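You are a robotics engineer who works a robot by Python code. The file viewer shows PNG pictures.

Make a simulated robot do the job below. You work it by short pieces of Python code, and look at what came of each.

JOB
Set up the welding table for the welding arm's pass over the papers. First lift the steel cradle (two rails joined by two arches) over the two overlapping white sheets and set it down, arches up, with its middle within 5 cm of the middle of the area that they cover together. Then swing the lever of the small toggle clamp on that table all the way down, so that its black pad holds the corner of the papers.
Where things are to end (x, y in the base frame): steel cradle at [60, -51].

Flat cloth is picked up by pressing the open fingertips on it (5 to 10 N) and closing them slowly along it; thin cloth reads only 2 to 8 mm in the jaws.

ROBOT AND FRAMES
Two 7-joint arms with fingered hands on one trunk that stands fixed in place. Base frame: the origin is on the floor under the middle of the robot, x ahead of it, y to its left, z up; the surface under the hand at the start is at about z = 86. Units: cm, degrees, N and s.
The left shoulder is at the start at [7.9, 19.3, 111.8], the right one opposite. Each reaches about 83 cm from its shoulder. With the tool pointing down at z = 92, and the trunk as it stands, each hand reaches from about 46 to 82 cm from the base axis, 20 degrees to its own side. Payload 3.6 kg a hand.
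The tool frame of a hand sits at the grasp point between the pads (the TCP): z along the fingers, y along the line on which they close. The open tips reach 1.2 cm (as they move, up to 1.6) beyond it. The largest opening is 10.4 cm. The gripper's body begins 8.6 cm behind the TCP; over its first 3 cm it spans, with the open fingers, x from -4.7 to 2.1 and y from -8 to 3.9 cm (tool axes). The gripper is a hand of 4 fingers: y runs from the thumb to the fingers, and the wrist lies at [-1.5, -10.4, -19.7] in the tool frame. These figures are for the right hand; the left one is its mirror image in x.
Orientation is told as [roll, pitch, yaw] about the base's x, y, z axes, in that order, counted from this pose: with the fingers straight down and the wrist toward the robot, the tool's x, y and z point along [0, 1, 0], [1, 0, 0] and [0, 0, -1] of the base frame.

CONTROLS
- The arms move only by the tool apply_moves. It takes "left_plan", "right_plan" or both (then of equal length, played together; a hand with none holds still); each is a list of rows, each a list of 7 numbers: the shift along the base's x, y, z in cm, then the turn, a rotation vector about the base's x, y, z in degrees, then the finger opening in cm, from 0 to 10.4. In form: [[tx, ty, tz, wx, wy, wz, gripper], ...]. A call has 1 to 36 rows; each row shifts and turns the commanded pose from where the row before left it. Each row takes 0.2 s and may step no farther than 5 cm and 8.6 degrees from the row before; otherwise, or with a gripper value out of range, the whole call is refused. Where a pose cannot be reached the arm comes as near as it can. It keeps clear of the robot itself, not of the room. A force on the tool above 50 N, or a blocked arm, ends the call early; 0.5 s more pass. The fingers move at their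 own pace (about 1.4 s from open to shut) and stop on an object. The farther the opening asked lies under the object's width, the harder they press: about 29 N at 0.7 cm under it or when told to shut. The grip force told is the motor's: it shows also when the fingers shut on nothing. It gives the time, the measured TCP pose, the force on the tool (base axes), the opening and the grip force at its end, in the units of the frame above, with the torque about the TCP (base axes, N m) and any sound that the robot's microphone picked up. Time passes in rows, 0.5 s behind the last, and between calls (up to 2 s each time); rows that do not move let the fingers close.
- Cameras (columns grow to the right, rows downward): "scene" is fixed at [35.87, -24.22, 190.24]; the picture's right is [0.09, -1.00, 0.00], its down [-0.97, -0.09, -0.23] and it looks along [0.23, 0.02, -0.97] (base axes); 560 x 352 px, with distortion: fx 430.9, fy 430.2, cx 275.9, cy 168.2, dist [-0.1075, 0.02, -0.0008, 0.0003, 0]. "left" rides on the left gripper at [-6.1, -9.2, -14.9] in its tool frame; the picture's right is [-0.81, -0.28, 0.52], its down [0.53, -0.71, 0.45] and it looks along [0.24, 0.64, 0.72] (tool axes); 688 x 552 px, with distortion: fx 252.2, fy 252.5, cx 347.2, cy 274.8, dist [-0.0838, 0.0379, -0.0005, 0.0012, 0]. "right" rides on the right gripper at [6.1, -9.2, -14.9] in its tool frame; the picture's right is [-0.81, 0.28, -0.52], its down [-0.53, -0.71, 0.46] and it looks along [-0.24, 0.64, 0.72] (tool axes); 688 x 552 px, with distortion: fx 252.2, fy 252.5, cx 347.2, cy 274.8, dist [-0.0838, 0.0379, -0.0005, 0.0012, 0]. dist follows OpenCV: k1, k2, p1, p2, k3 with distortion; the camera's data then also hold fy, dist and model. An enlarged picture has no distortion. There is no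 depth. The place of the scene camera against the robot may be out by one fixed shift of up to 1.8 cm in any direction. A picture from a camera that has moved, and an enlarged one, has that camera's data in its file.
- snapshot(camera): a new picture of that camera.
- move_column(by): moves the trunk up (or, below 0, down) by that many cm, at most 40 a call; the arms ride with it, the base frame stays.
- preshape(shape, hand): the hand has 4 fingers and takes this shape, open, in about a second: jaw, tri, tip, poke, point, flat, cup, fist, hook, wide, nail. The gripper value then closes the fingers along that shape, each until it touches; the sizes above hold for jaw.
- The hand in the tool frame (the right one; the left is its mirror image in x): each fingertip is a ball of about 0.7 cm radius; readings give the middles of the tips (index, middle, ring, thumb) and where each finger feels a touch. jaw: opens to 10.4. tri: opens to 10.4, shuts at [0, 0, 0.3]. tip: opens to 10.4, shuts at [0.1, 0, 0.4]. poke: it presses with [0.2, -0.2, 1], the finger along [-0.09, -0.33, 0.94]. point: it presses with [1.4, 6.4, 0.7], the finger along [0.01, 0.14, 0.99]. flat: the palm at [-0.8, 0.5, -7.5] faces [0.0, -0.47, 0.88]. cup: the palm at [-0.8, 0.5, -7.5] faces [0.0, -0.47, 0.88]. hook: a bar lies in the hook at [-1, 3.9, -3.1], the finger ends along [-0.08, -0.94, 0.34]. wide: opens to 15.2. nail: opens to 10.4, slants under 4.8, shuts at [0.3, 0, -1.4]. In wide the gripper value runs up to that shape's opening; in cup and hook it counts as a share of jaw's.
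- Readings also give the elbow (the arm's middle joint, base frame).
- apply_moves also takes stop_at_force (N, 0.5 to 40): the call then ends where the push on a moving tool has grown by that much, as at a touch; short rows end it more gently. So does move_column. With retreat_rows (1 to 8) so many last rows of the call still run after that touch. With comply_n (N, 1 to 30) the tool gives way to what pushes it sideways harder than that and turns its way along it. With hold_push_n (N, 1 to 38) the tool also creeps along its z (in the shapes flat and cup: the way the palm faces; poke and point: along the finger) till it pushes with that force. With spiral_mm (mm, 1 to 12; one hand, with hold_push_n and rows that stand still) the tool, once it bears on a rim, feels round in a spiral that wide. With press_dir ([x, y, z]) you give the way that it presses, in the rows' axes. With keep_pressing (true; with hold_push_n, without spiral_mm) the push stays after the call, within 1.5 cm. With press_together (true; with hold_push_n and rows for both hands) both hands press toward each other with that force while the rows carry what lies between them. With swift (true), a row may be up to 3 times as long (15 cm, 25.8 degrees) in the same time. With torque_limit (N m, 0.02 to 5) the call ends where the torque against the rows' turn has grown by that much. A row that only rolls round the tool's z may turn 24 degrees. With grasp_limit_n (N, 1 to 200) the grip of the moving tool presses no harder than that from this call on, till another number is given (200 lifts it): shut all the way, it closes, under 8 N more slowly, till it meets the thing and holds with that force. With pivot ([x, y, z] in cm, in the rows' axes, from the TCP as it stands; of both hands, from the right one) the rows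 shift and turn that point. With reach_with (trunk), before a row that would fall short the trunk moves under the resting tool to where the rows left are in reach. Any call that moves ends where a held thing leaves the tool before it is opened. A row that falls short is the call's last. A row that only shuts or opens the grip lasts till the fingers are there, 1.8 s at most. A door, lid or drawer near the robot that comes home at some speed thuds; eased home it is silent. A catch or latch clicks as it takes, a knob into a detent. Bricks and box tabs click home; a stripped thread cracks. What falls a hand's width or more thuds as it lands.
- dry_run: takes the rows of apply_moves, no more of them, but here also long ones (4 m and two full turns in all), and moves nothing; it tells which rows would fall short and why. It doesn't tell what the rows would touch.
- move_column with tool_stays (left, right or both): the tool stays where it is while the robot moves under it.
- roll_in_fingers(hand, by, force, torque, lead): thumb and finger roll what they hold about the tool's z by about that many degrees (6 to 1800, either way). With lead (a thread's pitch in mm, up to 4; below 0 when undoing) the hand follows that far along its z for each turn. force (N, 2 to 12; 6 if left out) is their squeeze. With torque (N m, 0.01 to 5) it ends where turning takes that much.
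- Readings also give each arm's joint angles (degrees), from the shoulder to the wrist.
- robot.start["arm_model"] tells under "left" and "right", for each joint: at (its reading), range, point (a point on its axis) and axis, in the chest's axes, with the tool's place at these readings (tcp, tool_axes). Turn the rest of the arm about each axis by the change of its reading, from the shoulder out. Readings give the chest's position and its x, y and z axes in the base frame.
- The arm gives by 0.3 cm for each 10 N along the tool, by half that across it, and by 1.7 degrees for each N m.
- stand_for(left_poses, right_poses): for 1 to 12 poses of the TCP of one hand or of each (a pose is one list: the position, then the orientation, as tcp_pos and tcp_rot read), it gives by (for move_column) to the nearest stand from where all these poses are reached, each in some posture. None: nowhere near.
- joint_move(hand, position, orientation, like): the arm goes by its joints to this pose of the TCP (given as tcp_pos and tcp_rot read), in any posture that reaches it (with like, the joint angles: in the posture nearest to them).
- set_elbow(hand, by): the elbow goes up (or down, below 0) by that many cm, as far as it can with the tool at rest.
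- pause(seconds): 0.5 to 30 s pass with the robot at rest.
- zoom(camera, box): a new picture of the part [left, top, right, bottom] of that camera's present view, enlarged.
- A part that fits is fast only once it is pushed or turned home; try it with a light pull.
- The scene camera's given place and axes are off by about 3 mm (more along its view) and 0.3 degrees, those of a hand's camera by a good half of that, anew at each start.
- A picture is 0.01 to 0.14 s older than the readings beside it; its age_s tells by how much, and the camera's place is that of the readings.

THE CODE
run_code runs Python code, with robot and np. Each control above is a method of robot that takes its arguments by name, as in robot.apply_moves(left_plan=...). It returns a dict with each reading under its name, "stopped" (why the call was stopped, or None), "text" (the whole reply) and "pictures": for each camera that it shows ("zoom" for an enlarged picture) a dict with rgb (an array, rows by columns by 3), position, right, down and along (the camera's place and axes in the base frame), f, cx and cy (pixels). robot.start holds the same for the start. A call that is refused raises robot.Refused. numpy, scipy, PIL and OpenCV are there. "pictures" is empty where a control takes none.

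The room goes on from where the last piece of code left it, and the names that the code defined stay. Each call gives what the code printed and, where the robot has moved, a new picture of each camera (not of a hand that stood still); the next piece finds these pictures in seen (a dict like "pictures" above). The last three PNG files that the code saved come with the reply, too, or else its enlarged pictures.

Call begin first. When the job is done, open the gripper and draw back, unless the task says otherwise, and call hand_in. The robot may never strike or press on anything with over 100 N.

Request:
begin()

```text
The code runs in /workdir/runs/start0.
clock: 0.0
left_tcp_pos: [51.01, 5.59, 116.04]
left_tcp_rot: [0.0, 0.0, 0.0]
left_contact_force: [0.2, -0.5, 0.5]
left_moment: [-0.01, 0.03, 0.02]
left_gripper_width: 10.38
left_grasp_force: 0.1
left_shape: jaw
left_fingertips: [[-0.62, 5.83, 0.29], [1.16, 5.86, 0.36], [2.79, 5.92, 0.05], [0.0, -5.85, 0.21]]
left_joint angles: [140.0, 28.4, -66.9, 101.8, -103.6, 106.6, -111.9]
left_elbow: [34.75, 31.51, 121.83]
right_tcp_pos: [40.47, -41.72, 107.33]
right_tcp_rot: [0.0, 0.0, 0.0]
right_contact_force: [-0.3, 0.5, -0.3]
right_moment: [0.0, 0.04, 0.0]
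right_gripper_width: 10.36
right_grasp_force: 0.1
right_shape: jaw
right_fingertips: [[0.54, 5.78, 0.26], [-1.16, 5.9, 0.34], [-2.82, 5.96, -0.04], [0.01, -5.92, 0.27]]
right_joint angles: [16.6, 80.8, 54.1, 117.7, 85.8, -94.2, 20.2]
right_elbow: [8.97, -50.23, 108.69]
trunk travel left (down, up): [-35.0, 18.6]
chest position: [6.24, -0.07, 112.75]
chest axes: [[0.8515, 0.0, -0.5243], [0.0, 1.0, 0.0], [0.5243, 0.0, 0.8515]]
at 0 s; pictures: scene, right, left
```

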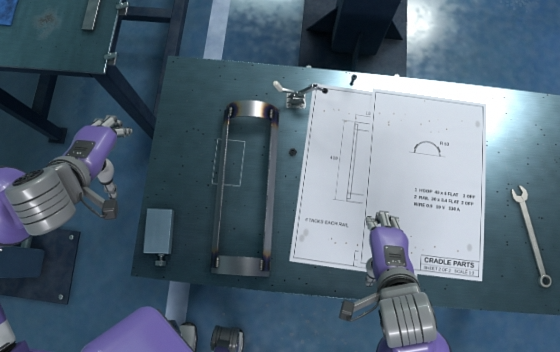

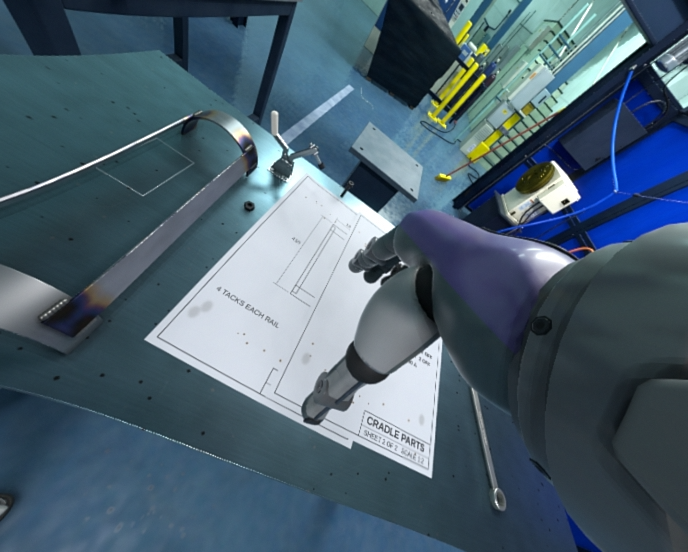

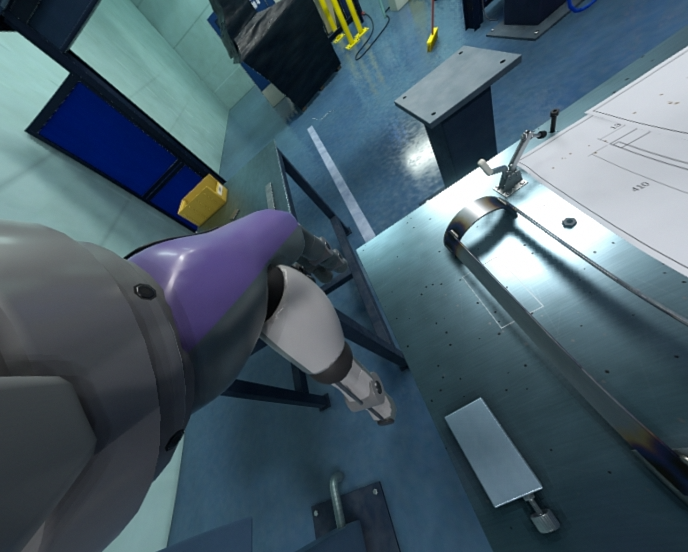

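```python
from PIL import Image
import json
print(robot.start.keys())
for k,p in robot.start['pictures'].items():
    print(k,{a:(b if a!='rgb' else b.shape) for a,b in p.items()})
print(robot.start['arm_model'])
def Z(cam,box,name):
    r=robot.zoom(camera=cam,box=box)
    p=r['pictures']['zoom']
    Image.fromarray(p['rgb']).save(name+'.png')
    print(name,{a:(b if a!='rgb' else b.shape) for a,b in p.items()})
    return p
z1=Z('scene',[255,60,365,130],'z1')
z2=Z('scene',[170,80,330,290],'z2')
z3=Z('right',[235,95,345,195],'z3')
```

```text
dict_keys(['stopped', 'text', 'clock', 'left_tcp_pos', 'left_tcp_rot', 'left_contact_force', 'left_moment', 'left_gripper_width', 'left_grasp_force', 'left_shape', 'left_fingertips', 'left_joint angles', 'left_elbow', 'right_tcp_pos', 'right_tcp_rot', 'right_contact_force', 'right_moment', 'right_gripper_width', 'right_grasp_force', 'right_shape', 'right_fingertips', 'right_joint angles', 'right_elbow', 'trunk travel left (down, up)', 'chest position', 'chest axes', 'pictures', 'arm_model'])
scene {'position': array([ 35.87, -24.22, 190.24]), 'right': array([ 0.0927, -0.9957,  0.    ]), 'down': array([-0.9688, -0.0902, -0.231 ]), 'along': array([ 0.23  ,  0.0214, -0.973 ]), 'f': 430.9, 'cx': 275.9, 'cy': 168.2, 'fy': 430.2, 'dist': array([-0.1075,  0.02  , -0.0008,  0.0003,  0.    ]), 'model': 'radial', 'age_s': 0.104, 'rgb': (352, 560, 3)}
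right {'position': array([ 31.22, -35.7 , 122.3 ]), 'right': array([ 0.2756, -0.8105,  0.5169]), 'down': array([-0.7141, -0.5325, -0.4543]), 'along': array([ 0.6436, -0.2439, -0.7255]), 'f': 252.2, 'cx': 347.2, 'cy': 274.8, 'fy': 252.5, 'dist': array([-0.0838,  0.0379, -0.0005,  0.0012,  0.    ]), 'model': 'radial', 'age_s': 0.123, 'rgb': (552, 688, 3)}
left {'position': array([ 41.81,  -0.68, 130.97]), 'right': array([-0.2762, -0.8112, -0.5154]), 'down': array([-0.7134,  0.5324, -0.4556]), 'along': array([ 0.6441,  0.2419, -0.7257]), 'f': 252.2, 'cx': 347.2, 'cy': 274.8, 'fy': 252.5, 'dist': array([-0.0838,  0.0379, -0.0005,  0.0012,  0.    ]), 'model': 'radial', 'age_s': 0.095, 'rgb': (552, 688, 3)}
{'left': {'at': [140.01, 28.4, -66.85, 101.84, -103.58, 106.57, -111.86], 'range': [[-66.0, 170.0], [-23.0, 147.0], [-147.0, 147.0], [2.0, 144.0], [-164.0, 164.0], [-115.0, 115.0], [-172.0, 172.0]], 'point': [[2.0, 12.46, 0.0], [2.0, 19.26, 0.0], [7.29, 23.71, 6.31], [19.58, 31.74, 22.74], [19.93, 24.42, 29.04], [17.28, 7.01, 37.6], [22.39, 7.0, 35.59]], 'axis': [[0.0, -1.0, 0.0], [-0.7661, 0.0, 0.6427], [-0.5653, -0.4757, -0.6739], [0.8246, -0.3458, -0.4477], [0.1356, 0.8892, -0.437], [0.3403, 0.3724, 0.8634], [-0.9305, 0.0012, 0.3662]], 'slides': [False, False, False, False, False, False, False], 'tcp': [36.49, 5.48, 26.25], 'tool_axes': [[0.0011, 1.0, -0.0006], [0.8525, -0.0006, 0.5228], [0.5228, -0.0011, -0.8525]]}, 'right': {'at': [16.65, 80.75, 54.11, 117.73, 85.76, -94.2, 20.16], 'range': [[-66.0, 170.0], [-23.0, 147.0], [-147.0, 147.0], [2.0, 144.0], [-164.0, 164.0], [-115.0, 115.0], [-172.0, 172.0]], 'point': [[2.0, -12.46, 0.0], [2.0, -19.26, 0.0], [2.43, -28.5, -1.44], [4.41, -50.44, -2.08], [7.49, -49.99, 7.07], [12.84, -43.25, 24.66], [17.96, -43.25, 22.66]], 'axis':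 [[0.0, -1.0, 0.0], [-0.9581, 0.0, -0.2865], [0.046, -0.987, -0.154], [-0.9419, -0.0942, 0.3223], [0.273, 0.3441, 0.8984], [0.1253, -0.9386, 0.3214], [0.9313, -0.0004, -0.3643]], 'slides': [False, False, False, False, False, False, False], 'tcp': [32.08, -41.76, 13.35], 'tool_axes': [[0.0003, 1.0, -0.0005], [0.8514, 0.0, 0.5245], [0.5245, -0.0005, -0.8514]]}}
z1 {'position': array([ 35.87, -24.22, 190.24]), 'right': array([ 0.0927, -0.9957,  0.    ]), 'down': array([-0.9688, -0.0902, -0.231 ]), 'along': array([ 0.23  ,  0.0214, -0.973 ]), 'f': 2116.1, 'cx': 110.5, 'cy': 537.8, 'age_s': 0.104, 'rgb': (350, 560, 3)}
z2 {'position': array([ 35.87, -24.22, 190.24]), 'right': array([ 0.0927, -0.9957,  0.    ]), 'down': array([-0.9688, -0.0902, -0.231 ]), 'along': array([ 0.23  ,  0.0214, -0.973 ]), 'f': 706.9, 'cx': 323.3, 'cy': 146.4, 'age_s': 0.104, 'rgb': (350, 560, 3)}
z3 {'position': array([ 31.22, -35.7 , 122.3 ]), 'right': array([ 0.2756, -0.8105,  0.5169]), 'down': array([-0.7141, -0.5325, -0.4543]), 'along': array([ 0.6436, -0.2439, -0.7255]), 'f': 1289.8, 'cx': 649.8, 'cy': 958.7, 'age_s': 0.123, 'rgb': (548, 688, 3)}
at 0 s; pictures: z1.png, z2.png, z3.png
```

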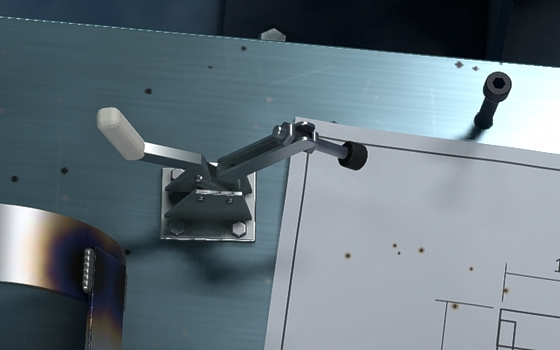

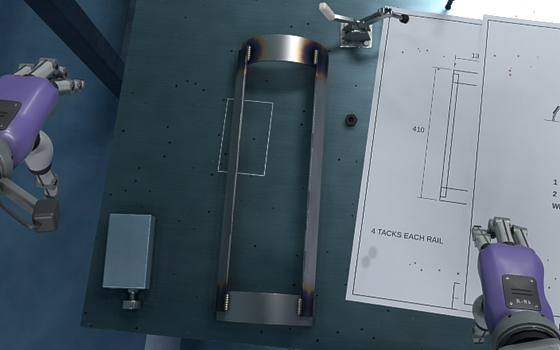

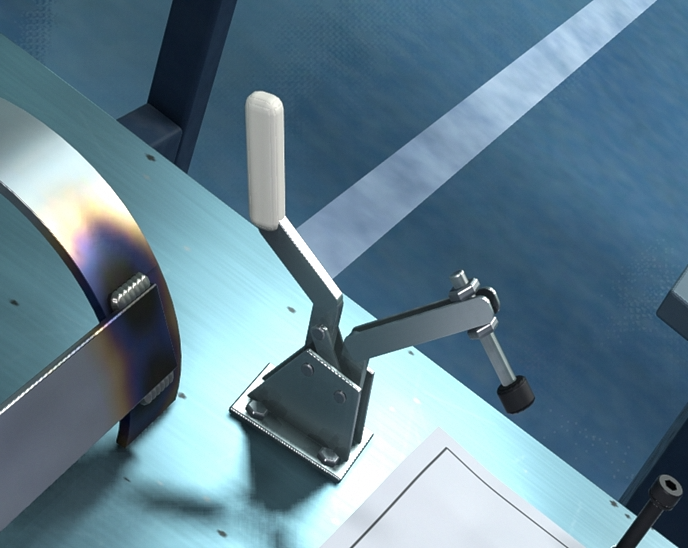

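```python
import cv2
from scipy.spatial.transform import Rotation as Rot
np.set_printoptions(precision=2,suppress=True)
def ray(p,u,v):
    fy=p.get('fy',p['f'])
    if 'dist' in p and p['dist'] is not None:
        K=np.array([[p['f'],0,p['cx']],[0,fy,p['cy']],[0,0,1.]])
        x,y=cv2.undistortPointsIter(np.array([[[u,v]]],float),K,np.array(p['dist'],float),None,None,(3,100,1e-9))[0,0]
    else:
        x,y=(u-p['cx'])/p['f'],(v-p['cy'])/fy
    d=x*np.array(p['right'])+y*np.array(p['down'])+np.array(p['along'])
    return np.array(p['position'],float),d/np.linalg.norm(d)
def onz(p,u,v,z):
    o,d=ray(p,u,v); return o+d*(z-o[2])/d[2]
def tri(*obs):
    A=np.zeros((3,3));b=np.zeros(3);rs=[]
    for p,u,v in obs:
        o,d=ray(p,u,v);M=np.eye(3)-np.outer(d,d);A+=M;b+=M@o;rs.append((o,M))
    X=np.linalg.solve(A,b)
    return X,np.array([np.linalg.norm(M@(X-o)) for o,M in rs])
def proj(p,X):
    X=np.array(X,float)-p['position']
    x,y,z=X@p['right'],X@p['down'],X@p['along']
    x/=z;y/=z
    if 'dist' in p and p['dist'] is not None:
        k1,k2,p1,p2,k3=p['dist'];r=x*x+y*y;s=1+k1*r+k2*r*r+k3*r**3
        x,y=x*s+2*p1*x*y+p2*(r+2*x*x),y*s+p1*(r+2*y*y)+2*p2*x*y
    return np.array([p['f']*x+p['cx'],p.get('fy',p['f'])*y+p['cy']])
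S0,R0,L0=[robot.start['pictures'][k] for k in('scene','right','left')]
def Z(cam,box,name):
    r=robot.zoom(camera=cam,box=box)
    p=r['pictures']['zoom']
    Image.fromarray(p['rgb']).save(name+'.png')
    return p
z4=Z('left',[470,95,580,205],'z4')
z5=Z('right',[0,240,160,370],'z5')
z6=Z('scene',[195,230,295,290],'z6')
print('paper near-left',tri((S0,289.5,260.5),(R0,145,340)))
print('paper near-right',tri((S0,482,283),(R0,432,477)))
print('paper far-left',tri((z1,296,117),(z3,440,428)))
print('nut',tri((S0,292.5,152.5),(R0,249,206),(L0,569,222)))
for n,(u,v) in dict(a=(289.5,260.5),b=(482,283),c=(313,85),d=(486,103)).items(): print(n,onz(S0,u,v,86))
```

```text
paper near-left (array([ 38.05, -27.13,  84.01]), array([0.35, 0.35]))
paper near-right (array([ 36.77, -74.11,  85.84]), array([0.06, 0.06]))
paper far-left (array([ 84.69, -29.48,  85.06]), array([0.19, 0.19]))
nut (array([ 64.41, -25.71,  86.11]), array([0.47, 0.27, 0.36]))
a [ 38.31 -27.24  86.  ]
b [ 36.71 -74.06  86.  ]
c [ 83.74 -29.52  86.  ]
d [ 83.4  -75.81  86.  ]
at 0 s; pictures: z4.png, z5.png, z6.png
```

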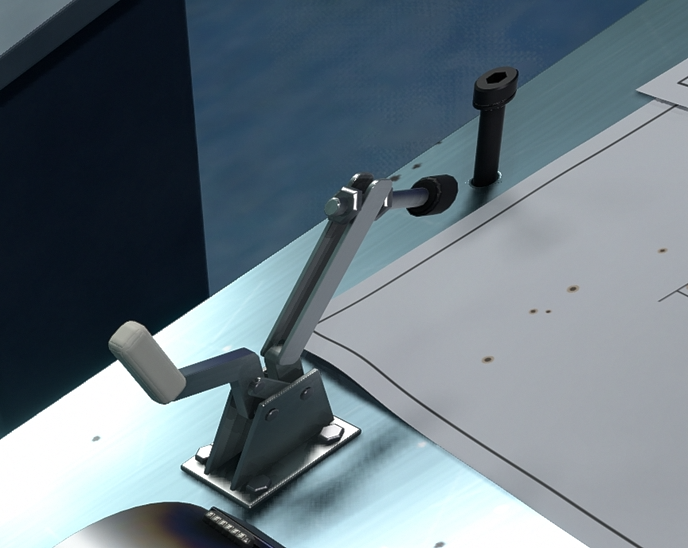

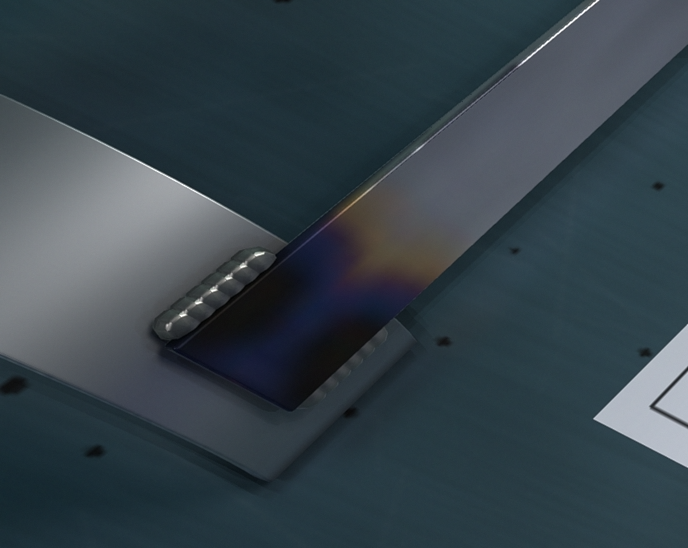

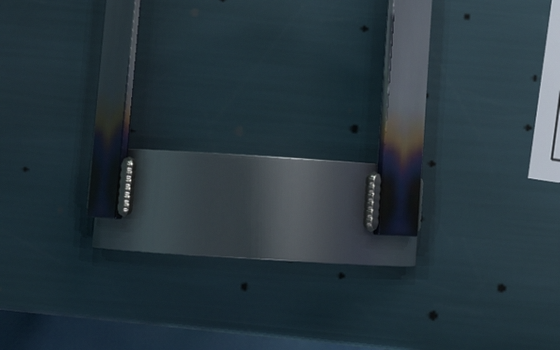

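```python
z7=Z('scene',[205,85,305,145],'z7')
z8=Z('right',[165,95,275,195],'z8')
z9=Z('left',[430,180,540,280],'z9')
```

```text
at 0 s; pictures: z7.png, z8.png, z9.png
```

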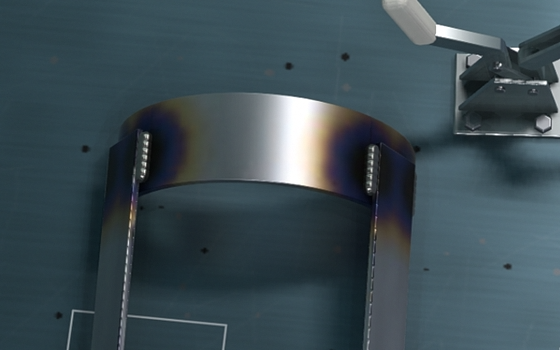

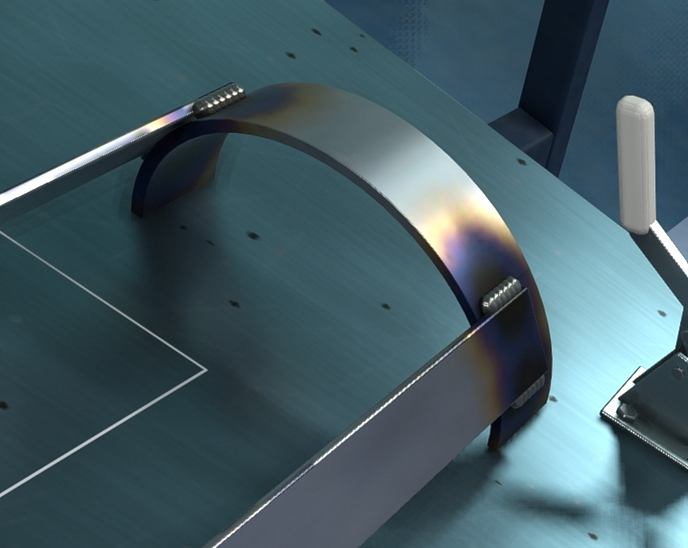

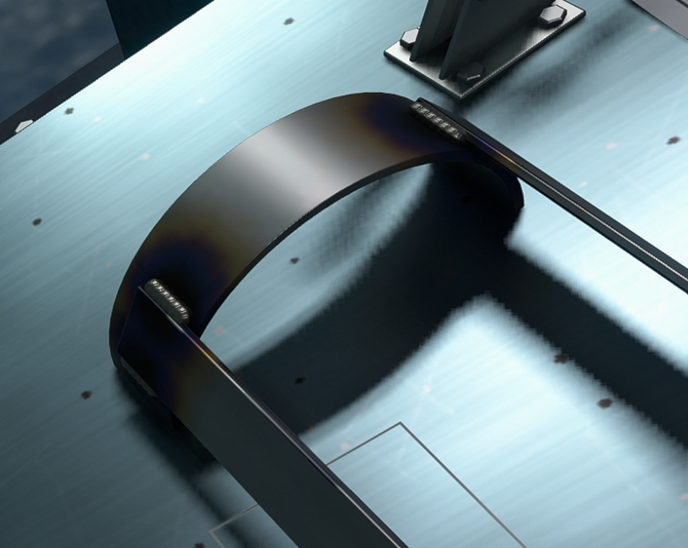

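```python
za=Z('scene',[395,125,485,225],'za')
zb=Z('scene',[300,100,400,235],'zb')
zc=Z('left',[578,400,688,510],'zc')
```

```text
at 0 s; pictures: za.png, zb.png, zc.png
```

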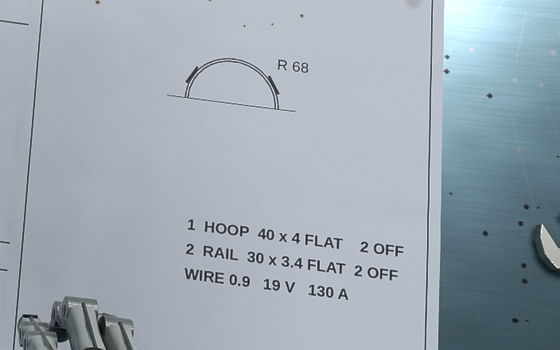

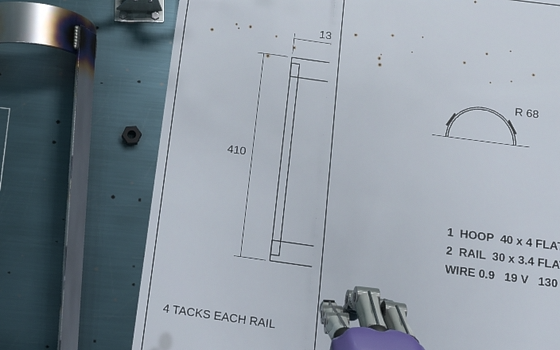

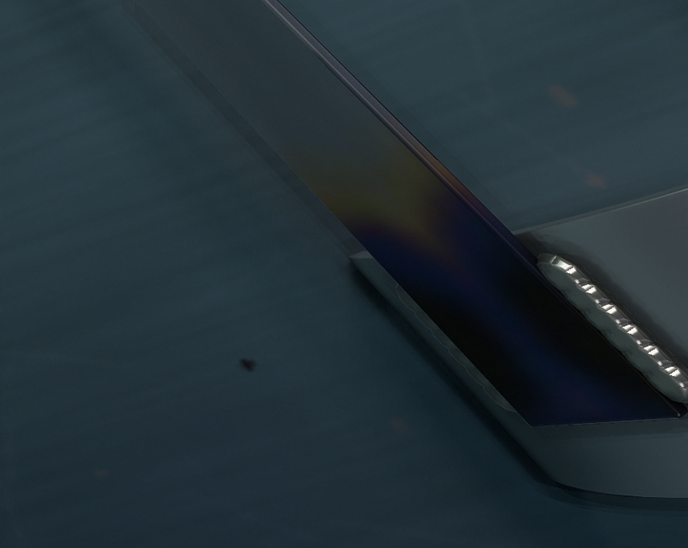

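```python
print('far right rail top outer',tri((z7,381,144),(z8,527,289),(z9,419,99)))
print('far left rail top outer',tri((z7,138,129),(z8,233,83),(z9,139,288)))
print('far right rail bottom',tri((z7,416,153),(z8,546,372)))
print('far left rail bottom',tri((z7,109,146),(z9,119,356)))
print('near right rail top',tri((z6,383,235),(z5,167,346)))
print('near right rail bottom',tri((z6,418,237),(z5,292,411)))
print('near right foot',tri((z6,416,266),(z5,268,481)))
print('near left rail bottom',tri((z6,88,217),(zc,530,426)))
print('near left rail top',tri((z6,118,218),(zc,681,416)))
print('far right foot', tri((z8,498,451),(z9,523,206)))
print('chalk corner',tri((z7,227,325),(z8,206,370),(z9,401,423)))
print('lever tip',tri((z1,106,116),(z3,262,98),(z4,122,332)))
print('grip base',tri((z1,137,152),(z3,268,222),(z4,174,391)))
print('lever knee',tri((z1,205,162),(z3,335,300),(z4,247,357)))
print('pad',tri((z1,353,156),(z3,516,395),(z4,435,195)))
print('rivet A',tri((z1,201,199),(z3,308,370),(z4,272,413)))
print('rivet B',tri((z1,230,199),(z3,339,397),(z4,306,394)))
print('rivet C',tri((z1,199,179),(z3,320,335),(z4,258,383)))
print('base near left',tri((z1,161,239),(z3,230,410),(z4,248,505)))
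print('base near right',tri((z1,256,241),(z3,339,480),(z4,361,431)))
print('bolt head',tri((z1,497,83),(z3,668,485),(z4,497,76)))
zd=Z('scene',[400,130,460,170],'zd')
```

```text
far right rail top outer (array([ 73.8 , -19.89,  90.31]), array([0.49, 0.28, 0.45]))
far left rail top outer (array([73.42, -9.12, 90.32]), array([0.57, 0.34, 0.5 ]))
far right rail bottom (array([ 75.26, -21.02,  86.62]), array([0.42, 0.42]))
far left rail bottom (array([74.22, -7.68, 86.23]), array([0.54, 0.54]))
near right rail top (array([ 34.91, -21.31,  90.82]), array([0.39, 0.39]))
near right rail bottom (array([ 35.  , -22.69,  87.62]), array([0.34, 0.34]))
near right foot (array([ 33.75, -22.7 ,  85.44]), array([0.37, 0.37]))
near left rail bottom (array([34.58, -9.11, 89.79]), array([0.33, 0.33]))
near left rail top (array([ 34.65, -10.64,  92.06]), array([0.36, 0.36]))
far right foot (array([ 70.41, -21.44,  85.9 ]), array([0.06, 0.06]))
chalk corner (array([ 66.18, -13.54,  85.5 ]), array([0.6 , 0.31, 0.48]))
lever tip (array([ 78.26, -19.97,  96.25]), array([0.45, 0.36, 0.4 ]))
grip base (array([ 78.19, -21.5 ,  92.35]), array([0.52, 0.32, 0.52]))
lever knee (array([ 78.54, -24.75,  91.18]), array([0.51, 0.4 , 0.43]))
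pad (array([ 78.97, -32.22,  92.46]), array([0.47, 0.27, 0.49]))
rivet A (array([ 77.63, -24.93,  88.51]), array([0.49, 0.3 , 0.46]))
rivet B (array([ 77.84, -26.41,  88.19]), array([0.55, 0.33, 0.52]))
rivet C (array([ 78.12, -24.75,  89.89]), array([0.49, 0.33, 0.45]))
base near left (array([ 76.46, -23.03,  85.55]), array([0.45, 0.33, 0.38]))
base near right (array([ 76.76, -27.96,  85.55]), array([0.51, 0.32, 0.48]))
bolt head (array([ 84.82, -39.51,  89.96]), array([0.43, 0.31, 0.45]))
at 0 s; pictures: zd.png
```

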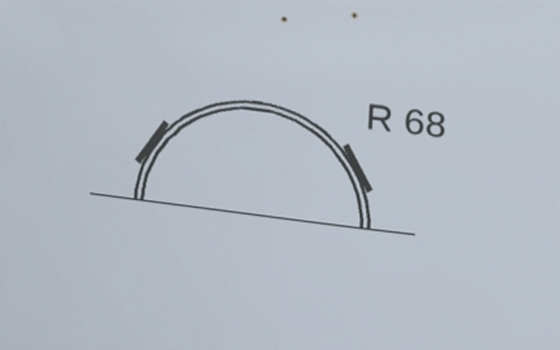

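```python
from scipy.optimize import least_squares
OBS=[((z7,381,144),(z8,527,289),(z9,419,99)),((z7,138,129),(z8,233,83),(z9,139,288)),((z7,227,325),(z8,206,370),(z9,401,423)),
((z1,106,116),(z3,262,98),(z4,122,332)),((z1,205,162),(z3,335,300),(z4,247,357)),((z1,353,156),(z3,516,395),(z4,435,195)),
((z1,201,199),(z3,308,370),(z4,272,413)),((z1,230,199),(z3,339,397),(z4,306,394)),((z1,199,179),(z3,320,335),(z4,258,383)),
((z1,161,239),(z3,230,410),(z4,248,505)),((z1,256,241),(z3,339,480),(z4,361,431)),((z1,497,83),(z3,668,485),(z4,497,76)),
((z6,383,235),(z5,167,346)),((z6,418,237),(z5,292,411)),((z6,416,266),(z5,268,481)),((z6,88,217),(zc,530,426)),((z6,118,218),(zc,681,416)),
((S0,289.5,260.5),(R0,145,340)),((S0,482,283),(R0,432,477)),((S0,292.5,152.5),(R0,249,206),(L0,569,222))]
def sh(p,s):
    if np.linalg.norm(np.array(p['position'])-S0['position'])<0.1:
        q=dict(p);q['position']=np.array(p['position'])+s;return q
    return p
def res(s):
    return np.concatenate([tri(*[(sh(p,s),u,v) for p,u,v in o])[1] for o in OBS]+[s*0.1])
f=least_squares(res,np.array([.1,.1,.1]));SS=f.x;print(SS,np.sqrt((f.fun**2).mean()))
for o in OBS: print(tri(*[(sh(p,SS),u,v) for p,u,v in o]))
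for yaw in (90,-90):
    print(yaw,robot.stand_for(right_poses=[[54,-15,86,0,0,yaw],[54,-15,100,0,0,yaw],[60,-51,100,0,0,yaw],[60,-51,86,0,0,yaw]])['text'])
print(robot.dry_run(right_plan=[[13.5,20,0,0,0,90,10.4],[0,6.7,0,0,0,0,10.4],[0,0,-21,0,0,0,10.4],[0,0,14,0,0,0,10.4],[6,-36,0,0,0,0,10.4],[0,0,-14,0,0,0,10.4]])['text'])
```

```text
[-0.64  0.17 -1.35] 0.08051582121403007
(array([ 73.  , -19.85,  90.77]), array([0.03, 0.06, 0.03]))
(array([72.63, -9.23, 90.78]), array([0.06, 0.04, 0.08]))
(array([ 65.57, -13.58,  85.92]), array([0.07, 0.01, 0.08]))
(array([ 77.34, -19.92,  96.67]), array([0.03, 0.05, 0.08]))
(array([ 77.62, -24.63,  91.67]), array([0.16, 0.1 , 0.1 ]))
(array([ 78.02, -31.97,  92.95]), array([0.04, 0.06, 0.04]))
(array([ 76.74, -24.81,  89.03]), array([0.03, 0.03, 0.01]))
(array([ 76.94, -26.27,  88.72]), array([0.06, 0.01, 0.07]))
(array([ 77.22, -24.63,  90.39]), array([0.05, 0.04, 0.05]))
(array([ 75.61, -22.94,  86.1 ]), array([0.05, 0.04, 0.08]))
(array([ 75.89, -27.8 ,  86.11]), array([0.02, 0.04, 0.05]))
(array([ 83.73, -39.12,  90.52]), array([0.04, 0.05, 0.06]))
(array([ 34.59, -21.26,  90.9 ]), array([0.07, 0.07]))
(array([ 34.67, -22.63,  87.71]), array([0.02, 0.02]))
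(array([ 33.44, -22.62,  85.42]), array([0.05, 0.05]))
(array([34.19, -9.15, 89.  ]), array([0.06, 0.06]))
(array([ 34.26, -10.69,  91.41]), array([0.07, 0.07]))
(array([ 37.66, -27.08,  84.53]), array([0., 0.]))
(array([ 36.31, -72.45,  87.5 ]), array([0.28, 0.28]))
(array([ 63.81, -25.6 ,  86.54]), array([0.11, 0.08, 0.08]))
90 by: None
-90 by: 0.0
right hand would fall short: row 5, 6 (row 5: joint 2 at its end (1 is at the shoulder); short by 12.3 cm and 0.0 degrees; no clear posture reaches the last pose from here; with reach_with the robot looks for a place from which the rows are in reach)
right fingertips at the last pose, as now bent (base frame): [[59.4, -45.3, 86.0], [61.1, -45.2, 85.9], [62.8, -45.2, 86.3], [60.0, -57.0, 86.1]]
at 0 s; pictures: scene
```

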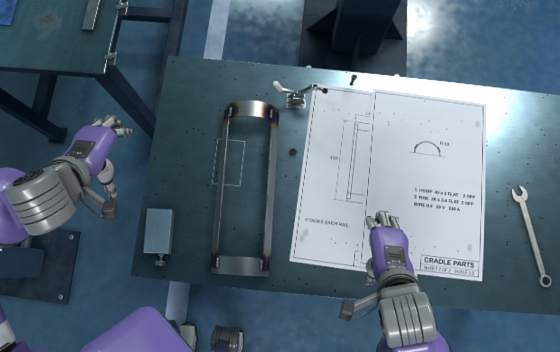

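```python
r=robot.preshape(shape='wide',hand='right');print(r['text'])
print(robot.dry_run(right_plan=[[13.1,10,0,0,0,-88,15.2],[0,16.4,0,0,0,0,15.2],[0,0,-21.5,0,0,0,15.2],[0,0,14,0,0,0,15.2],[6,-36,0,0,0,0,15.2],[0,0,-14,0,0,0,15.2]])['text'])
```

```text
clock: 0.9
left_tcp_pos: [51.01, 5.59, 116.03]
left_tcp_rot: [0.0, 0.0, 0.0]
left_contact_force: [-0.2, 0.4, -0.4]
left_moment: [0.04, -0.03, -0.02]
left_gripper_width: 10.38
left_grasp_force: 0.0
left_shape: jaw
left_fingertips: [[-0.62, 5.83, 0.29], [1.16, 5.86, 0.36], [2.79, 5.92, 0.05], [0.0, -5.85, 0.21]]
left_joint angles: [140.0, 28.4, -66.9, 101.8, -103.6, 106.6, -111.9]
left_elbow: [34.75, 31.51, 121.83]
right_tcp_pos: [40.47, -41.72, 107.33]
right_tcp_rot: [0.0, 0.0, 0.0]
right_contact_force: [0.1, 0.2, 0.0]
right_moment: [0.0, 0.0, -0.01]
right_gripper_width: 15.02
right_grasp_force: 0.1
right_shape: wide
right_fingertips: [[0.64, 8.13, -1.37], [-1.11, 8.13, -1.16], [-2.85, 8.17, -1.53], [-0.13, -8.4, -1.4]]
right_joint angles: [16.7, 80.8, 54.1, 117.7, 85.8, -94.2, 20.2]
right_elbow: [8.97, -50.23, 108.69]
trunk travel left (down, up): [-35.0, 18.6]
chest position: [6.24, -0.07, 112.75]
chest axes: [[0.8515, 0.0, -0.5243], [0.0, 1.0, 0.0], [0.5243, 0.0, 0.8515]]
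every row is in reach
right fingertips at the last pose, as now bent (base frame): [[60.5, -59.4, 87.1], [58.8, -59.6, 87.0], [57.1, -59.7, 87.4], [59.2, -43.1, 87.2]]
at 1 s; pictures: scene, right
```

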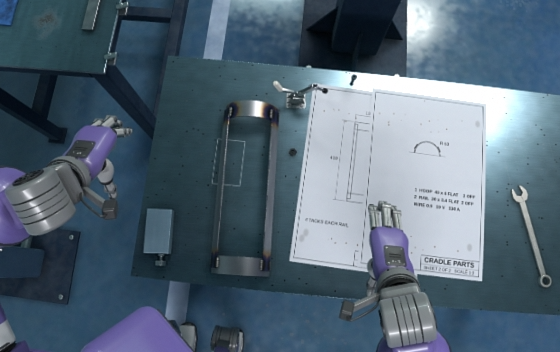

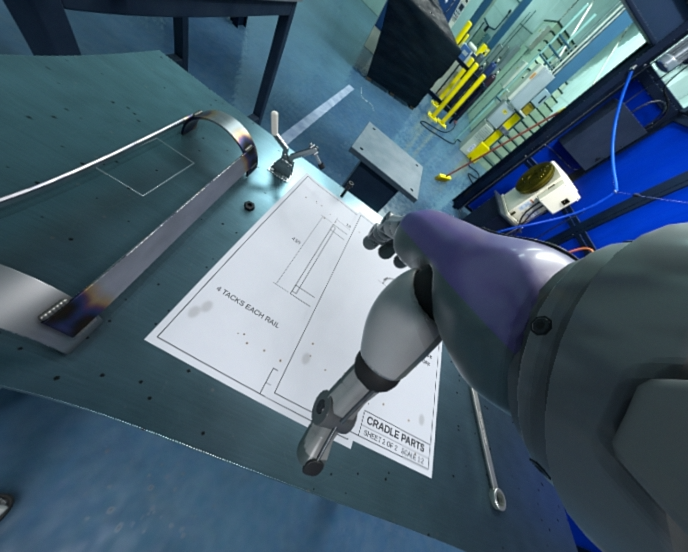

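```python
RB=np.array([[0,1,0],[1,0,0],[0,0,-1.]]).T
def Rm(rpy): return Rot.from_euler('xyz',rpy,degrees=True)
last=r
G={'left':10.4,'right':15.2}
def state():
    return last
def rows_to(hand,pos=None,rpy=None,g=None,step=3.0,astep=6.0,frm=None,n=None):
    p0=np.array(last[hand+'_tcp_pos']) if frm is None else np.array(frm[0],float)
    r0=last[hand+'_tcp_rot'] if frm is None else frm[1]
    dp=np.zeros(3) if pos is None else np.array(pos,float)-p0
    w=np.zeros(3) if rpy is None else (Rm(rpy)*Rm(r0).inv()).as_rotvec(degrees=True)
    if n is None: n=max(1,int(np.ceil(max(np.linalg.norm(dp)/step,np.linalg.norm(w)/astep))))
    g=G[hand] if g is None else g
    return [[*map(float,dp/n),*map(float,w/n),float(g)] for _ in range(n)]
def show(r,hand):
    print('stopped:',r['stopped'],'| t',r['clock'])
    for k in('tcp_pos','tcp_rot','contact_force','moment','gripper_width','grasp_force','fingertips','joint angles','elbow'):
        print(' ',hand,k,r.get(hand+'_'+k))
    std=('clock','left_','right_','trunk travel','chest ')
    for l in r['text'].split('\n'):
        if not l.startswith(std) or 'touch' in l: print('  >',l)
def mv(hand,rows,quiet=False,**kw):
    global last
    last=robot.apply_moves(**{hand+'_plan':rows},**kw);G[hand]=rows[-1][6]
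    if not quiet: show(last,hand)
    return last
def goto(hand,pos=None,rpy=None,g=None,step=3.0,astep=6.0,quiet=False,**kw):
    return mv(hand,rows_to(hand,pos,rpy,g,step,astep),quiet,**kw)
print(robot.dry_run(left_plan=rows_to('left',[47,22,112],[0,0,-35],n=1))['text'])
```

```text
every row is in reach
left fingertips at the last pose, as now bent (base frame): [[51.4, 18.1, 111.7], [52.5, 19.4, 111.6], [53.5, 20.7, 112.0], [42.2, 25.3, 111.8]]
at 1 s; pictures: scene
```

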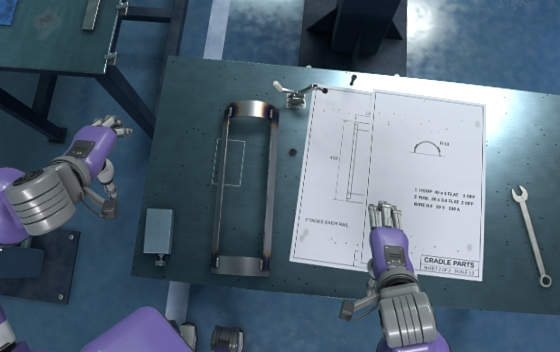

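```python
goto('left',[47,20,112],[0,0,-35])
goto('right',[53.6,-32,107],[0,0,0])
```

```text
stopped: None | t 2.6
  left tcp_pos [46.88, 19.78, 112.24]
  left tcp_rot [0.1, -0.1, -35.2]
  left contact_force [0.0, 0.7, 0.3]
  left moment [0.01, 0.0, -0.02]
  left gripper_width 10.38
  left grasp_force 0.0
  left fingertips [[-0.62, 5.83, 0.29], [1.16, 5.86, 0.36], [2.79, 5.92, 0.05], [0.0, -5.85, 0.21]]
  left joint angles [128.0, 61.6, -56.7, 112.7, -83.4, 89.1, -161.0]
  left elbow [24.48, 45.65, 115.04]
  > left joints allow a turn about the tool's z of: [10.0, -110.0]
stopped: None | t 4.3
  right tcp_pos [53.58, -31.75, 107.16]
  right tcp_rot [-0.1, 0.2, 0.0]
  right contact_force [-0.7, 0.7, -0.6]
  right moment [-0.01, -0.01, -0.01]
  right gripper_width 15.22
  right grasp_force 0.0
  right fingertips [[0.61, 8.2, -1.48], [-1.13, 8.32, -1.34], [-2.81, 8.27, -1.73], [0.01, -8.39, -1.5]]
  right joint angles [0.8, 115.7, 44.5, 105.7, 92.8, -63.4, 36.9]
  right elbow [17.42, -46.38, 124.06]
  > right joints allow a turn about the tool's z of: [110.0, -120.0]
at 4 s; pictures: scene, right, left
```

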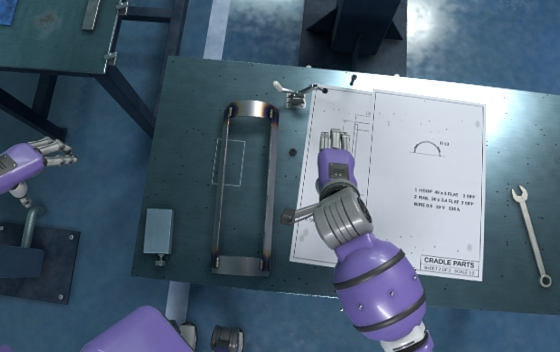

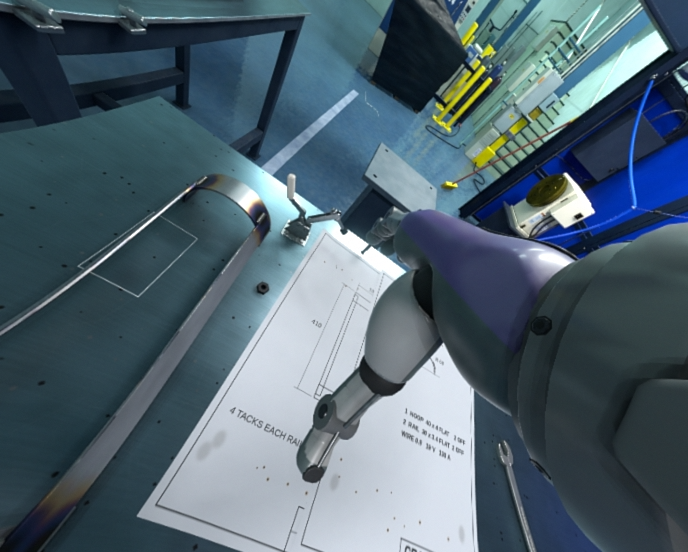

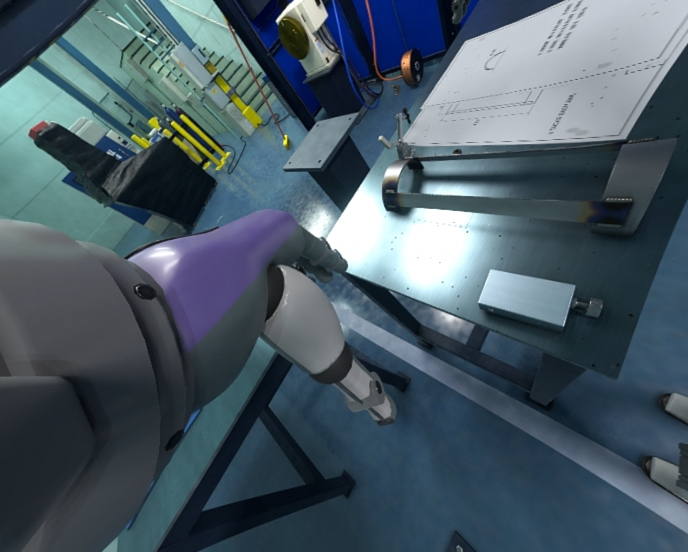

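```python
goto('right',[53.6,-35,93],[0,0,0],quiet=True)
p=robot.snapshot(camera='left')['pictures']['left']
c=proj(p,[53.6,-35,96]);print(c)
box=[int(c[0]-60),max(0,int(c[1]-50)),int(c[0]+60),max(0,int(c[1]-50))+100]
h1=Z('left',box,'h1')
for g in (13.8,13.0,12.0):
    mv('right',[[0,0,0,0,0,0,g]]*3,quiet=True);print(g,last['right_gripper_width'],last['right_fingertips'])
    if g==13.0: h2=Z('left',box,'h2')
mv('right',[[0,0,0,0,0,0,15.2]]*3)
```

```text
[524.1   67.31]
13.8 13.84 [[0.55, 7.5, -0.81], [-1.06, 7.56, -0.69], [-2.76, 7.67, -1.09], [-0.05, -7.72, -0.84]]
13.0 12.96 [[0.61, 7.11, -0.48], [-1.14, 7.18, -0.42], [-2.68, 7.28, -0.79], [-0.05, -7.23, -0.45]]
12.0 11.95 [[0.59, 6.68, -0.27], [-1.03, 6.68, -0.14], [-2.67, 6.79, -0.34], [0.04, -6.82, -0.26]]
stopped: None | t 11.6
  right tcp_pos [53.52, -34.81, 93.01]
  right tcp_rot [0.0, 0.0, 0.0]
  right contact_force [0.6, -0.3, -0.5]
  right moment [0.01, 0.01, -0.01]
  right gripper_width 15.15
  right grasp_force 0.0
  right fingertips [[0.65, 8.27, -1.56], [-1.05, 8.24, -1.39], [-2.75, 8.28, -1.73], [0.0, -8.29, -1.55]]
  right joint angles [-12.8, 107.7, 37.5, 110.2, 74.5, -47.9, 42.6]
  right elbow [17.21, -48.27, 118.67]
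  > right joints allow a turn about the tool's z of: [150.0, -160.0]
at 12 s; pictures: scene, right, h1.png, h2.png
```

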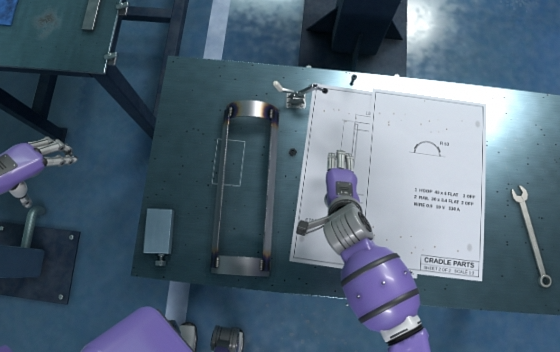

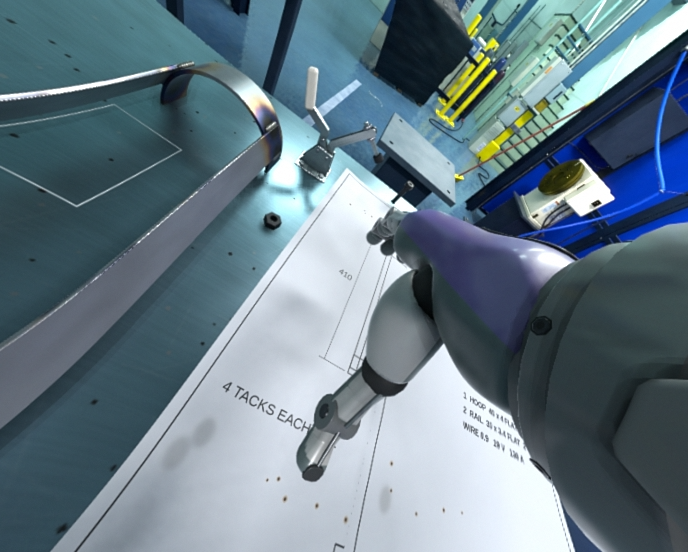

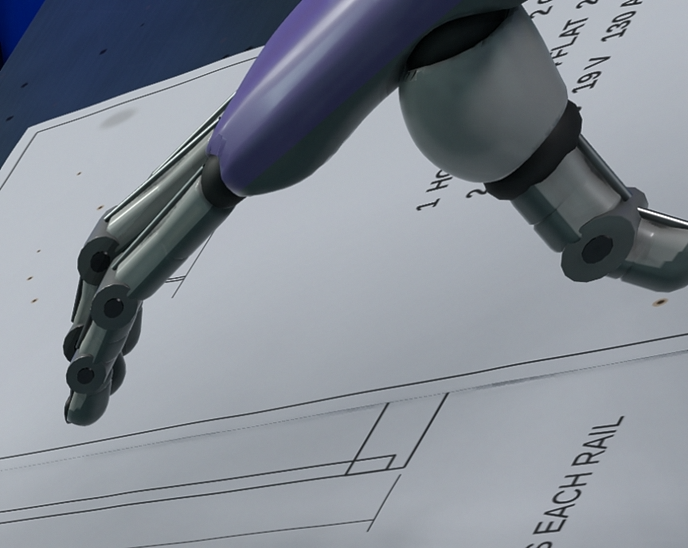

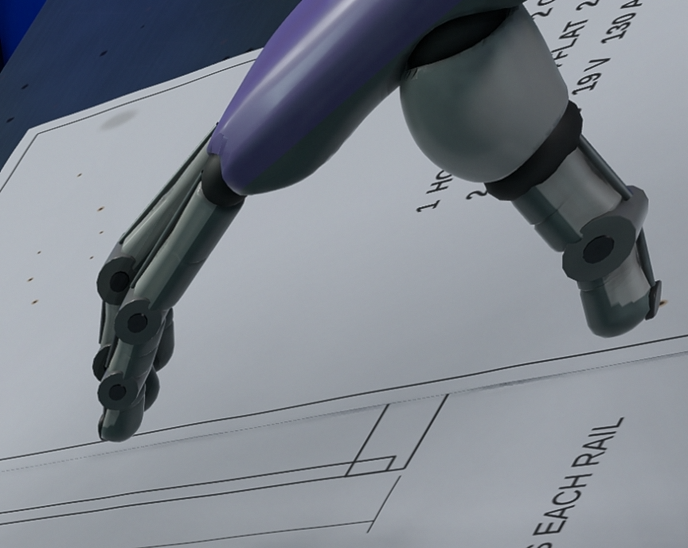

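```python
def ony(p,u,v,y):
    o,d=ray(p,u,v); return o+d*(y-o[1])/d[1]
T=np.array(last['right_tcp_pos'])
for nm,p,pts in (('open',h1,dict(MCP=(222,180,1.4),PIP=(113,307,1.4),DIP=(84,375,1.3),tip=(87,407,.6),IP=(598,248,.9),thb=(530,160,0),ttip=(680,262,0))),('13',h2,dict(MCP=(222,180,1.4),PIP=(134,322,1.4),DIP=(116,391,1.3),tip=(120,424,.6),IP=(598,248,.9),ttip=(618,308,0),palm=(270,193,1),thenar=(440,165,0.5)))):
    for k,(u,v,x) in pts.items():
        q=ony(p,u,v,T[1]+x)-T;print(nm,k,'y %.2f z %.2f'%(q[0],-q[2]))
```

```text
open MCP y 3.01 z -7.57
open PIP y 6.62 z -4.68
open DIP y 7.92 z -2.56
open tip y 8.29 z -0.96
open IP y -6.62 z -2.52
open thb y -4.56 z -4.93
open ttip y -8.42 z -1.04
13 MCP y 3.02 z -7.61
13 PIP y 6.01 z -4.06
13 DIP y 6.90 z -1.78
13 tip y 7.22 z -0.10
13 IP y -6.60 z -2.56
13 ttip y -7.11 z -0.12
13 palm y 1.84 z -6.63
13 thenar y -2.47 z -5.78
at 12 s; pictures: none, as the robot has not moved
```

```python
a=np.radians(31.5);nn=np.array([np.cos(a),np.sin(a)]);tt=np.array([-np.sin(a),np.cos(a)])
A_=7.14*nn-1.5*tt;B_=7.14*nn+1.5*tt;print(A_,B_)
ws=[12,13,13.8,15.2]
def itp(w,tab): tab=np.array(tab);return np.array([np.interp(w,ws,tab[:,0]),np.interp(w,ws,tab[:,1])])
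# hand points as (lateral: + finger side, up)
def thumb(w): return [((-4.56,4.93),(-6.6,2.54),0.9),((-6.6,2.54),itp(w,[(-6.82,.26),(-7.23,.45),(-7.72,.84),(-8.35,1.52)]),0.72)]
def fing(w):
    P=itp(w,[(5.75,3.85),(6.01,4.06),(6.22,4.27),(6.62,4.68)]);D=itp(w,[(6.5,1.55),(6.9,1.78),(7.27,2.02),(7.92,2.56)]);Tp=itp(w,[(6.68,.2),(7.15,.45),(7.53,.75),(8.27,1.45)])
    return [((3,7.6),P,.7),(P,D,.68),(D,Tp,.7)]
ts=np.linspace(0,1,16)[:,None]
def clear(caps,s,h,phi,side):
    c,sn=np.cos(np.radians(phi)),np.sin(np.radians(phi));M=np.array([[c,sn],[-sn,c]])
    best=(9,None,None)
    for p,q,r in caps:
        P=(np.array(p)+(np.array(q)-np.array(p))*ts)@M.T+[s,h];P=P*[side,1]
        u=np.clip((P-A_)@tt,0,3);C=A_+u[:,None]*tt;d=P-C;dd=np.linalg.norm(d,axis=1)*np.sign(np.where(u>0,d@nn,1))-r;i=dd.argmin()
        if dd[i]<best[0]: best=(dd[i],np.degrees(np.arctan2(d[i,1],d[i,0])),C[i])
    return best
out=[]
for phi in (0,2,4,6,8,10):
  for s in np.arange(-0.9,0.4,0.15):
    for h in np.arange(0.4,2.5,0.05):
        ct=clear(thumb(15.2),s,h,phi,-1)[0];cf=clear(fing(15.2),s,h,phi,1)[0]
        if min(ct,cf)>0.02:
            rr=[]
            for fn,sd in((thumb,-1),(fing,1)):
                for w in np.arange(15.2,11.9,-0.05):
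                    c=clear(fn(w)[1:],s,h,phi,sd)
                    if c[0]<0: break
                rr+= [w,c[1]]
            out.append((phi,s,h,ct,cf,*rr));break
out=np.array(out)
print('phi s h ct cf wt angT wf angF')
print(out[np.argsort(np.maximum(out[:,6],out[:,8]))][:25])
```

```text
[6.87 2.45] [5.3  5.01]
phi s h ct cf wt angT wf angF
[[ 4.   -0.6   1.6   0.02  0.16 12.55 11.92 14.9   9.64]
 [ 4.   -0.75  1.8   0.27  0.06 12.1   8.51 15.1  14.31]
 [ 6.   -0.6   1.55  0.02  0.12 12.5  15.32 15.   10.68]
 [ 4.   -0.45  1.75  0.02  0.34 12.8  17.   14.65 12.73]
 [ 2.   -0.45  1.8   0.02  0.42 12.85 13.11 14.55 17.05]
 [ 2.   -0.3   2.    0.05  0.65 13.   21.42 14.25 21.91]
 [ 6.   -0.75  1.8   0.31  0.02 12.   26.77 15.15 11.06]
 [ 2.   -0.6   1.85  0.17  0.31 12.5  11.48 14.75 29.77]
 [ 8.   -0.6   1.5   0.03  0.1  12.45 30.64 15.    8.97]
 [ 6.    0.15  2.3   0.05  1.01 13.05 31.5  13.55  6.26]
 [ 6.    0.    2.15  0.04  0.83 13.   31.5  13.85  8.97]
 [ 0.   -0.75  2.4   0.61  0.58 11.95 16.61 14.35 31.5 ]
 [ 2.   -0.15  2.15  0.04  0.85 13.1  31.5  14.   23.76]
 [ 6.   -0.45  1.7   0.03  0.3  12.7  31.5  14.7   6.84]
 [10.   -0.6   1.45  0.03  0.09 12.3  31.5  15.    7.19]
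 [ 4.    0.    2.25  0.05  0.92 13.05 31.5  13.8   8.92]
 [ 8.   -0.15  1.9   0.03  0.61 12.8  31.5  14.15  3.78]
 [ 8.    0.15  2.2   0.05  0.95 13.   31.5  13.6   6.55]
 [ 8.    0.    2.05  0.04  0.78 12.95 31.5  13.85  0.12]
 [10.   -0.45  1.6   0.05  0.25 12.4  31.5  14.75  6.53]
 [ 2.    0.15  2.45  0.02  1.26 13.25 31.5  13.35 27.95]
 [ 8.   -0.75  1.95  0.46  0.02 11.95 31.5  15.15 12.21]
 [ 0.   -0.15  2.2   0.03  0.99 13.2  25.12 13.8  31.5 ]
 [ 6.   -0.3   1.85  0.03  0.48 12.8  31.5  14.4   9.5 ]
 [ 8.   -0.45  1.65  0.04  0.27 12.55 31.5  14.7   6.16]]
at 12 s; pictures: none, as the robot has not moved
```

```python
goto('right',[53.6,-33,103],[0,0,0],quiet=True)
goto('right',[54,-25,103],[0,3.5,-87.9],quiet=True)
goto('right',[54,-14.7,96],[0,3.5,-87.9],step=2)
```

```text
stopped: None | t 17.4
  right tcp_pos [53.88, -20.21, 99.52]
  right tcp_rot [0.1, 3.5, -87.4]
  right contact_force [-0.4, -0.5, -0.5]
  right moment [0.01, 0.01, 0.02]
  right gripper_width 15.15
  right grasp_force 0.1
  right fingertips [[0.65, 8.27, -1.56], [-1.05, 8.24, -1.39], [-2.75, 8.28, -1.73], [0.0, -8.29, -1.55]]
  right joint angles [-38.4, 146.9, 77.2, 93.2, 86.1, -114.6, 141.5]
  right elbow [33.83, -33.73, 120.35]
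  > right hand out of reach, approached as far as the arm can: row 4 (row 4: joint 2, 6 at its end (1 is at the shoulder); short by 1.0 cm and 0.0 degrees)
  > right joints allow a turn about the tool's z of: [0.0, -230.0]
at 17 s; pictures: scene, right
```

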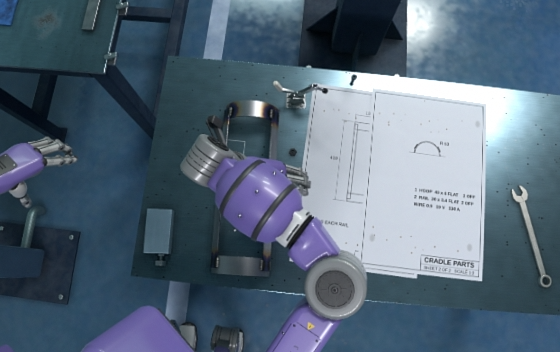

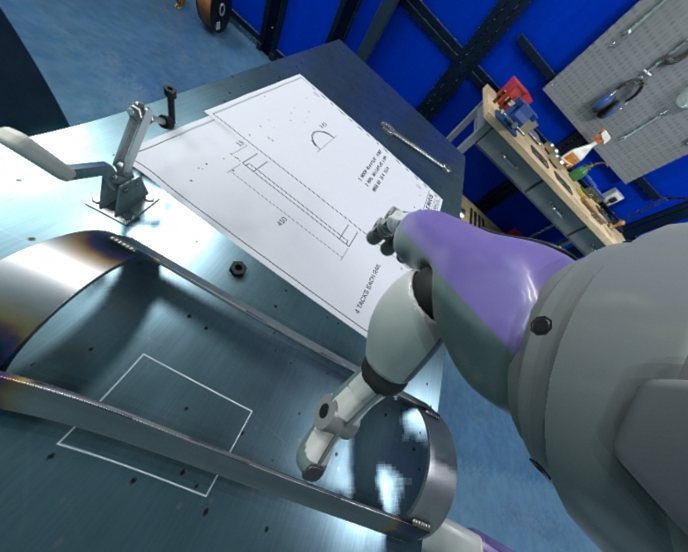

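```python
way=[[54,-14.7,95],[54,-14.7,87.5],[54,-14.7,95],[54,-35,95],[60,-50.5,95],[60,-50.5,87.5]]
def chain(hand,way,rpy,g=None):
    rows=[];frm=(last[hand+'_tcp_pos'],last[hand+'_tcp_rot'])
    for i,w in enumerate(way):
        rr=rpy[i] if isinstance(rpy[0],(list,tuple)) else rpy
        rows+=rows_to(hand,w,rr,g,frm=frm,n=1);frm=(w,rr)
    return rows
print(robot.dry_run(right_plan=chain('right',way,[0,3.5,-87.9]))['text'])
print(robot.stand_for(right_poses=[w+[0,3.5,-87.9] for w in way])['text'])
for w in way: print(w,robot.stand_for(right_poses=[w+[0,3.5,-87.9]])['text'],robot.stand_for(right_poses=[w+[0,3.5,92.1]])['text'])
print(last['text'])
```

```text
right hand would fall short: row 1, 2, 3, 4 (row 1: joint 2, 6 at its end (1 is at the shoulder); short by 6.9 cm and 0.0 degrees; another posture of the arm reaches the last pose; with reach_with the robot looks for a place from which the rows are in reach)
right fingertips at the last pose, as now bent (base frame): [[60.9, -58.6, 88.4], [59.2, -58.7, 88.1], [57.6, -58.8, 88.5], [59.8, -42.1, 89.4]]
by: -10.0
[54, -14.7, 95] by: 0.0 by: 0.0
[54, -14.7, 87.5] by: 0.0 by: 0.0
[54, -14.7, 95] by: 0.0 by: 0.0
[54, -35, 95] by: 0.0 by: 0.0
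[60, -50.5, 95] by: 0.0 by: None
[60, -50.5, 87.5] by: -10.0 by: None
clock: 17.4
left_tcp_pos: [47.09, 19.85, 112.31]
left_tcp_rot: [0.0, -0.1, -35.0]
left_contact_force: [-0.4, 0.0, 0.5]
left_moment: [-0.02, 0.01, 0.02]
left_gripper_width: 10.38
left_grasp_force: 0.0
left_shape: jaw
left_fingertips: [[-0.62, 5.83, 0.29], [1.16, 5.86, 0.36], [2.79, 5.92, 0.05], [0.0, -5.85, 0.21]]
left_joint angles: [128.2, 61.3, -56.7, 112.4, -83.4, 89.4, -160.9]
left_elbow: [24.48, 45.55, 115.12]
right_tcp_pos: [53.88, -20.21, 99.52]
right_tcp_rot: [0.1, 3.5, -87.4]
right_contact_force: [-0.4, -0.5, -0.5]
right_moment: [0.01, 0.01, 0.02]
right_gripper_width: 15.15
right_grasp_force: 0.1
right_shape: wide
right_fingertips: [[0.65, 8.27, -1.56], [-1.05, 8.24, -1.39], [-2.75, 8.28, -1.73], [0.0, -8.29, -1.55]]
right_joint angles: [-38.4, 146.9, 77.2, 93.2, 86.1, -114.6, 141.5]
right_elbow: [33.83, -33.73, 120.35]
right hand out of reach, approached as far as the arm can: row 4 (row 4: joint 2, 6 at its end (1 is at the shoulder); short by 1.0 cm and 0.0 degrees)
right joints allow a turn about the tool's z of: [0.0, -230.0]
trunk travel left (down, up): [-35.0, 18.6]
chest position: [6.26, 0.01, 112.53]
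chest axes: [[0.8503, 0.0, -0.5264], [0.0, 1.0, 0.0], [0.5264, 0.0, 0.8503]]
at 17 s; pictures: scene
```

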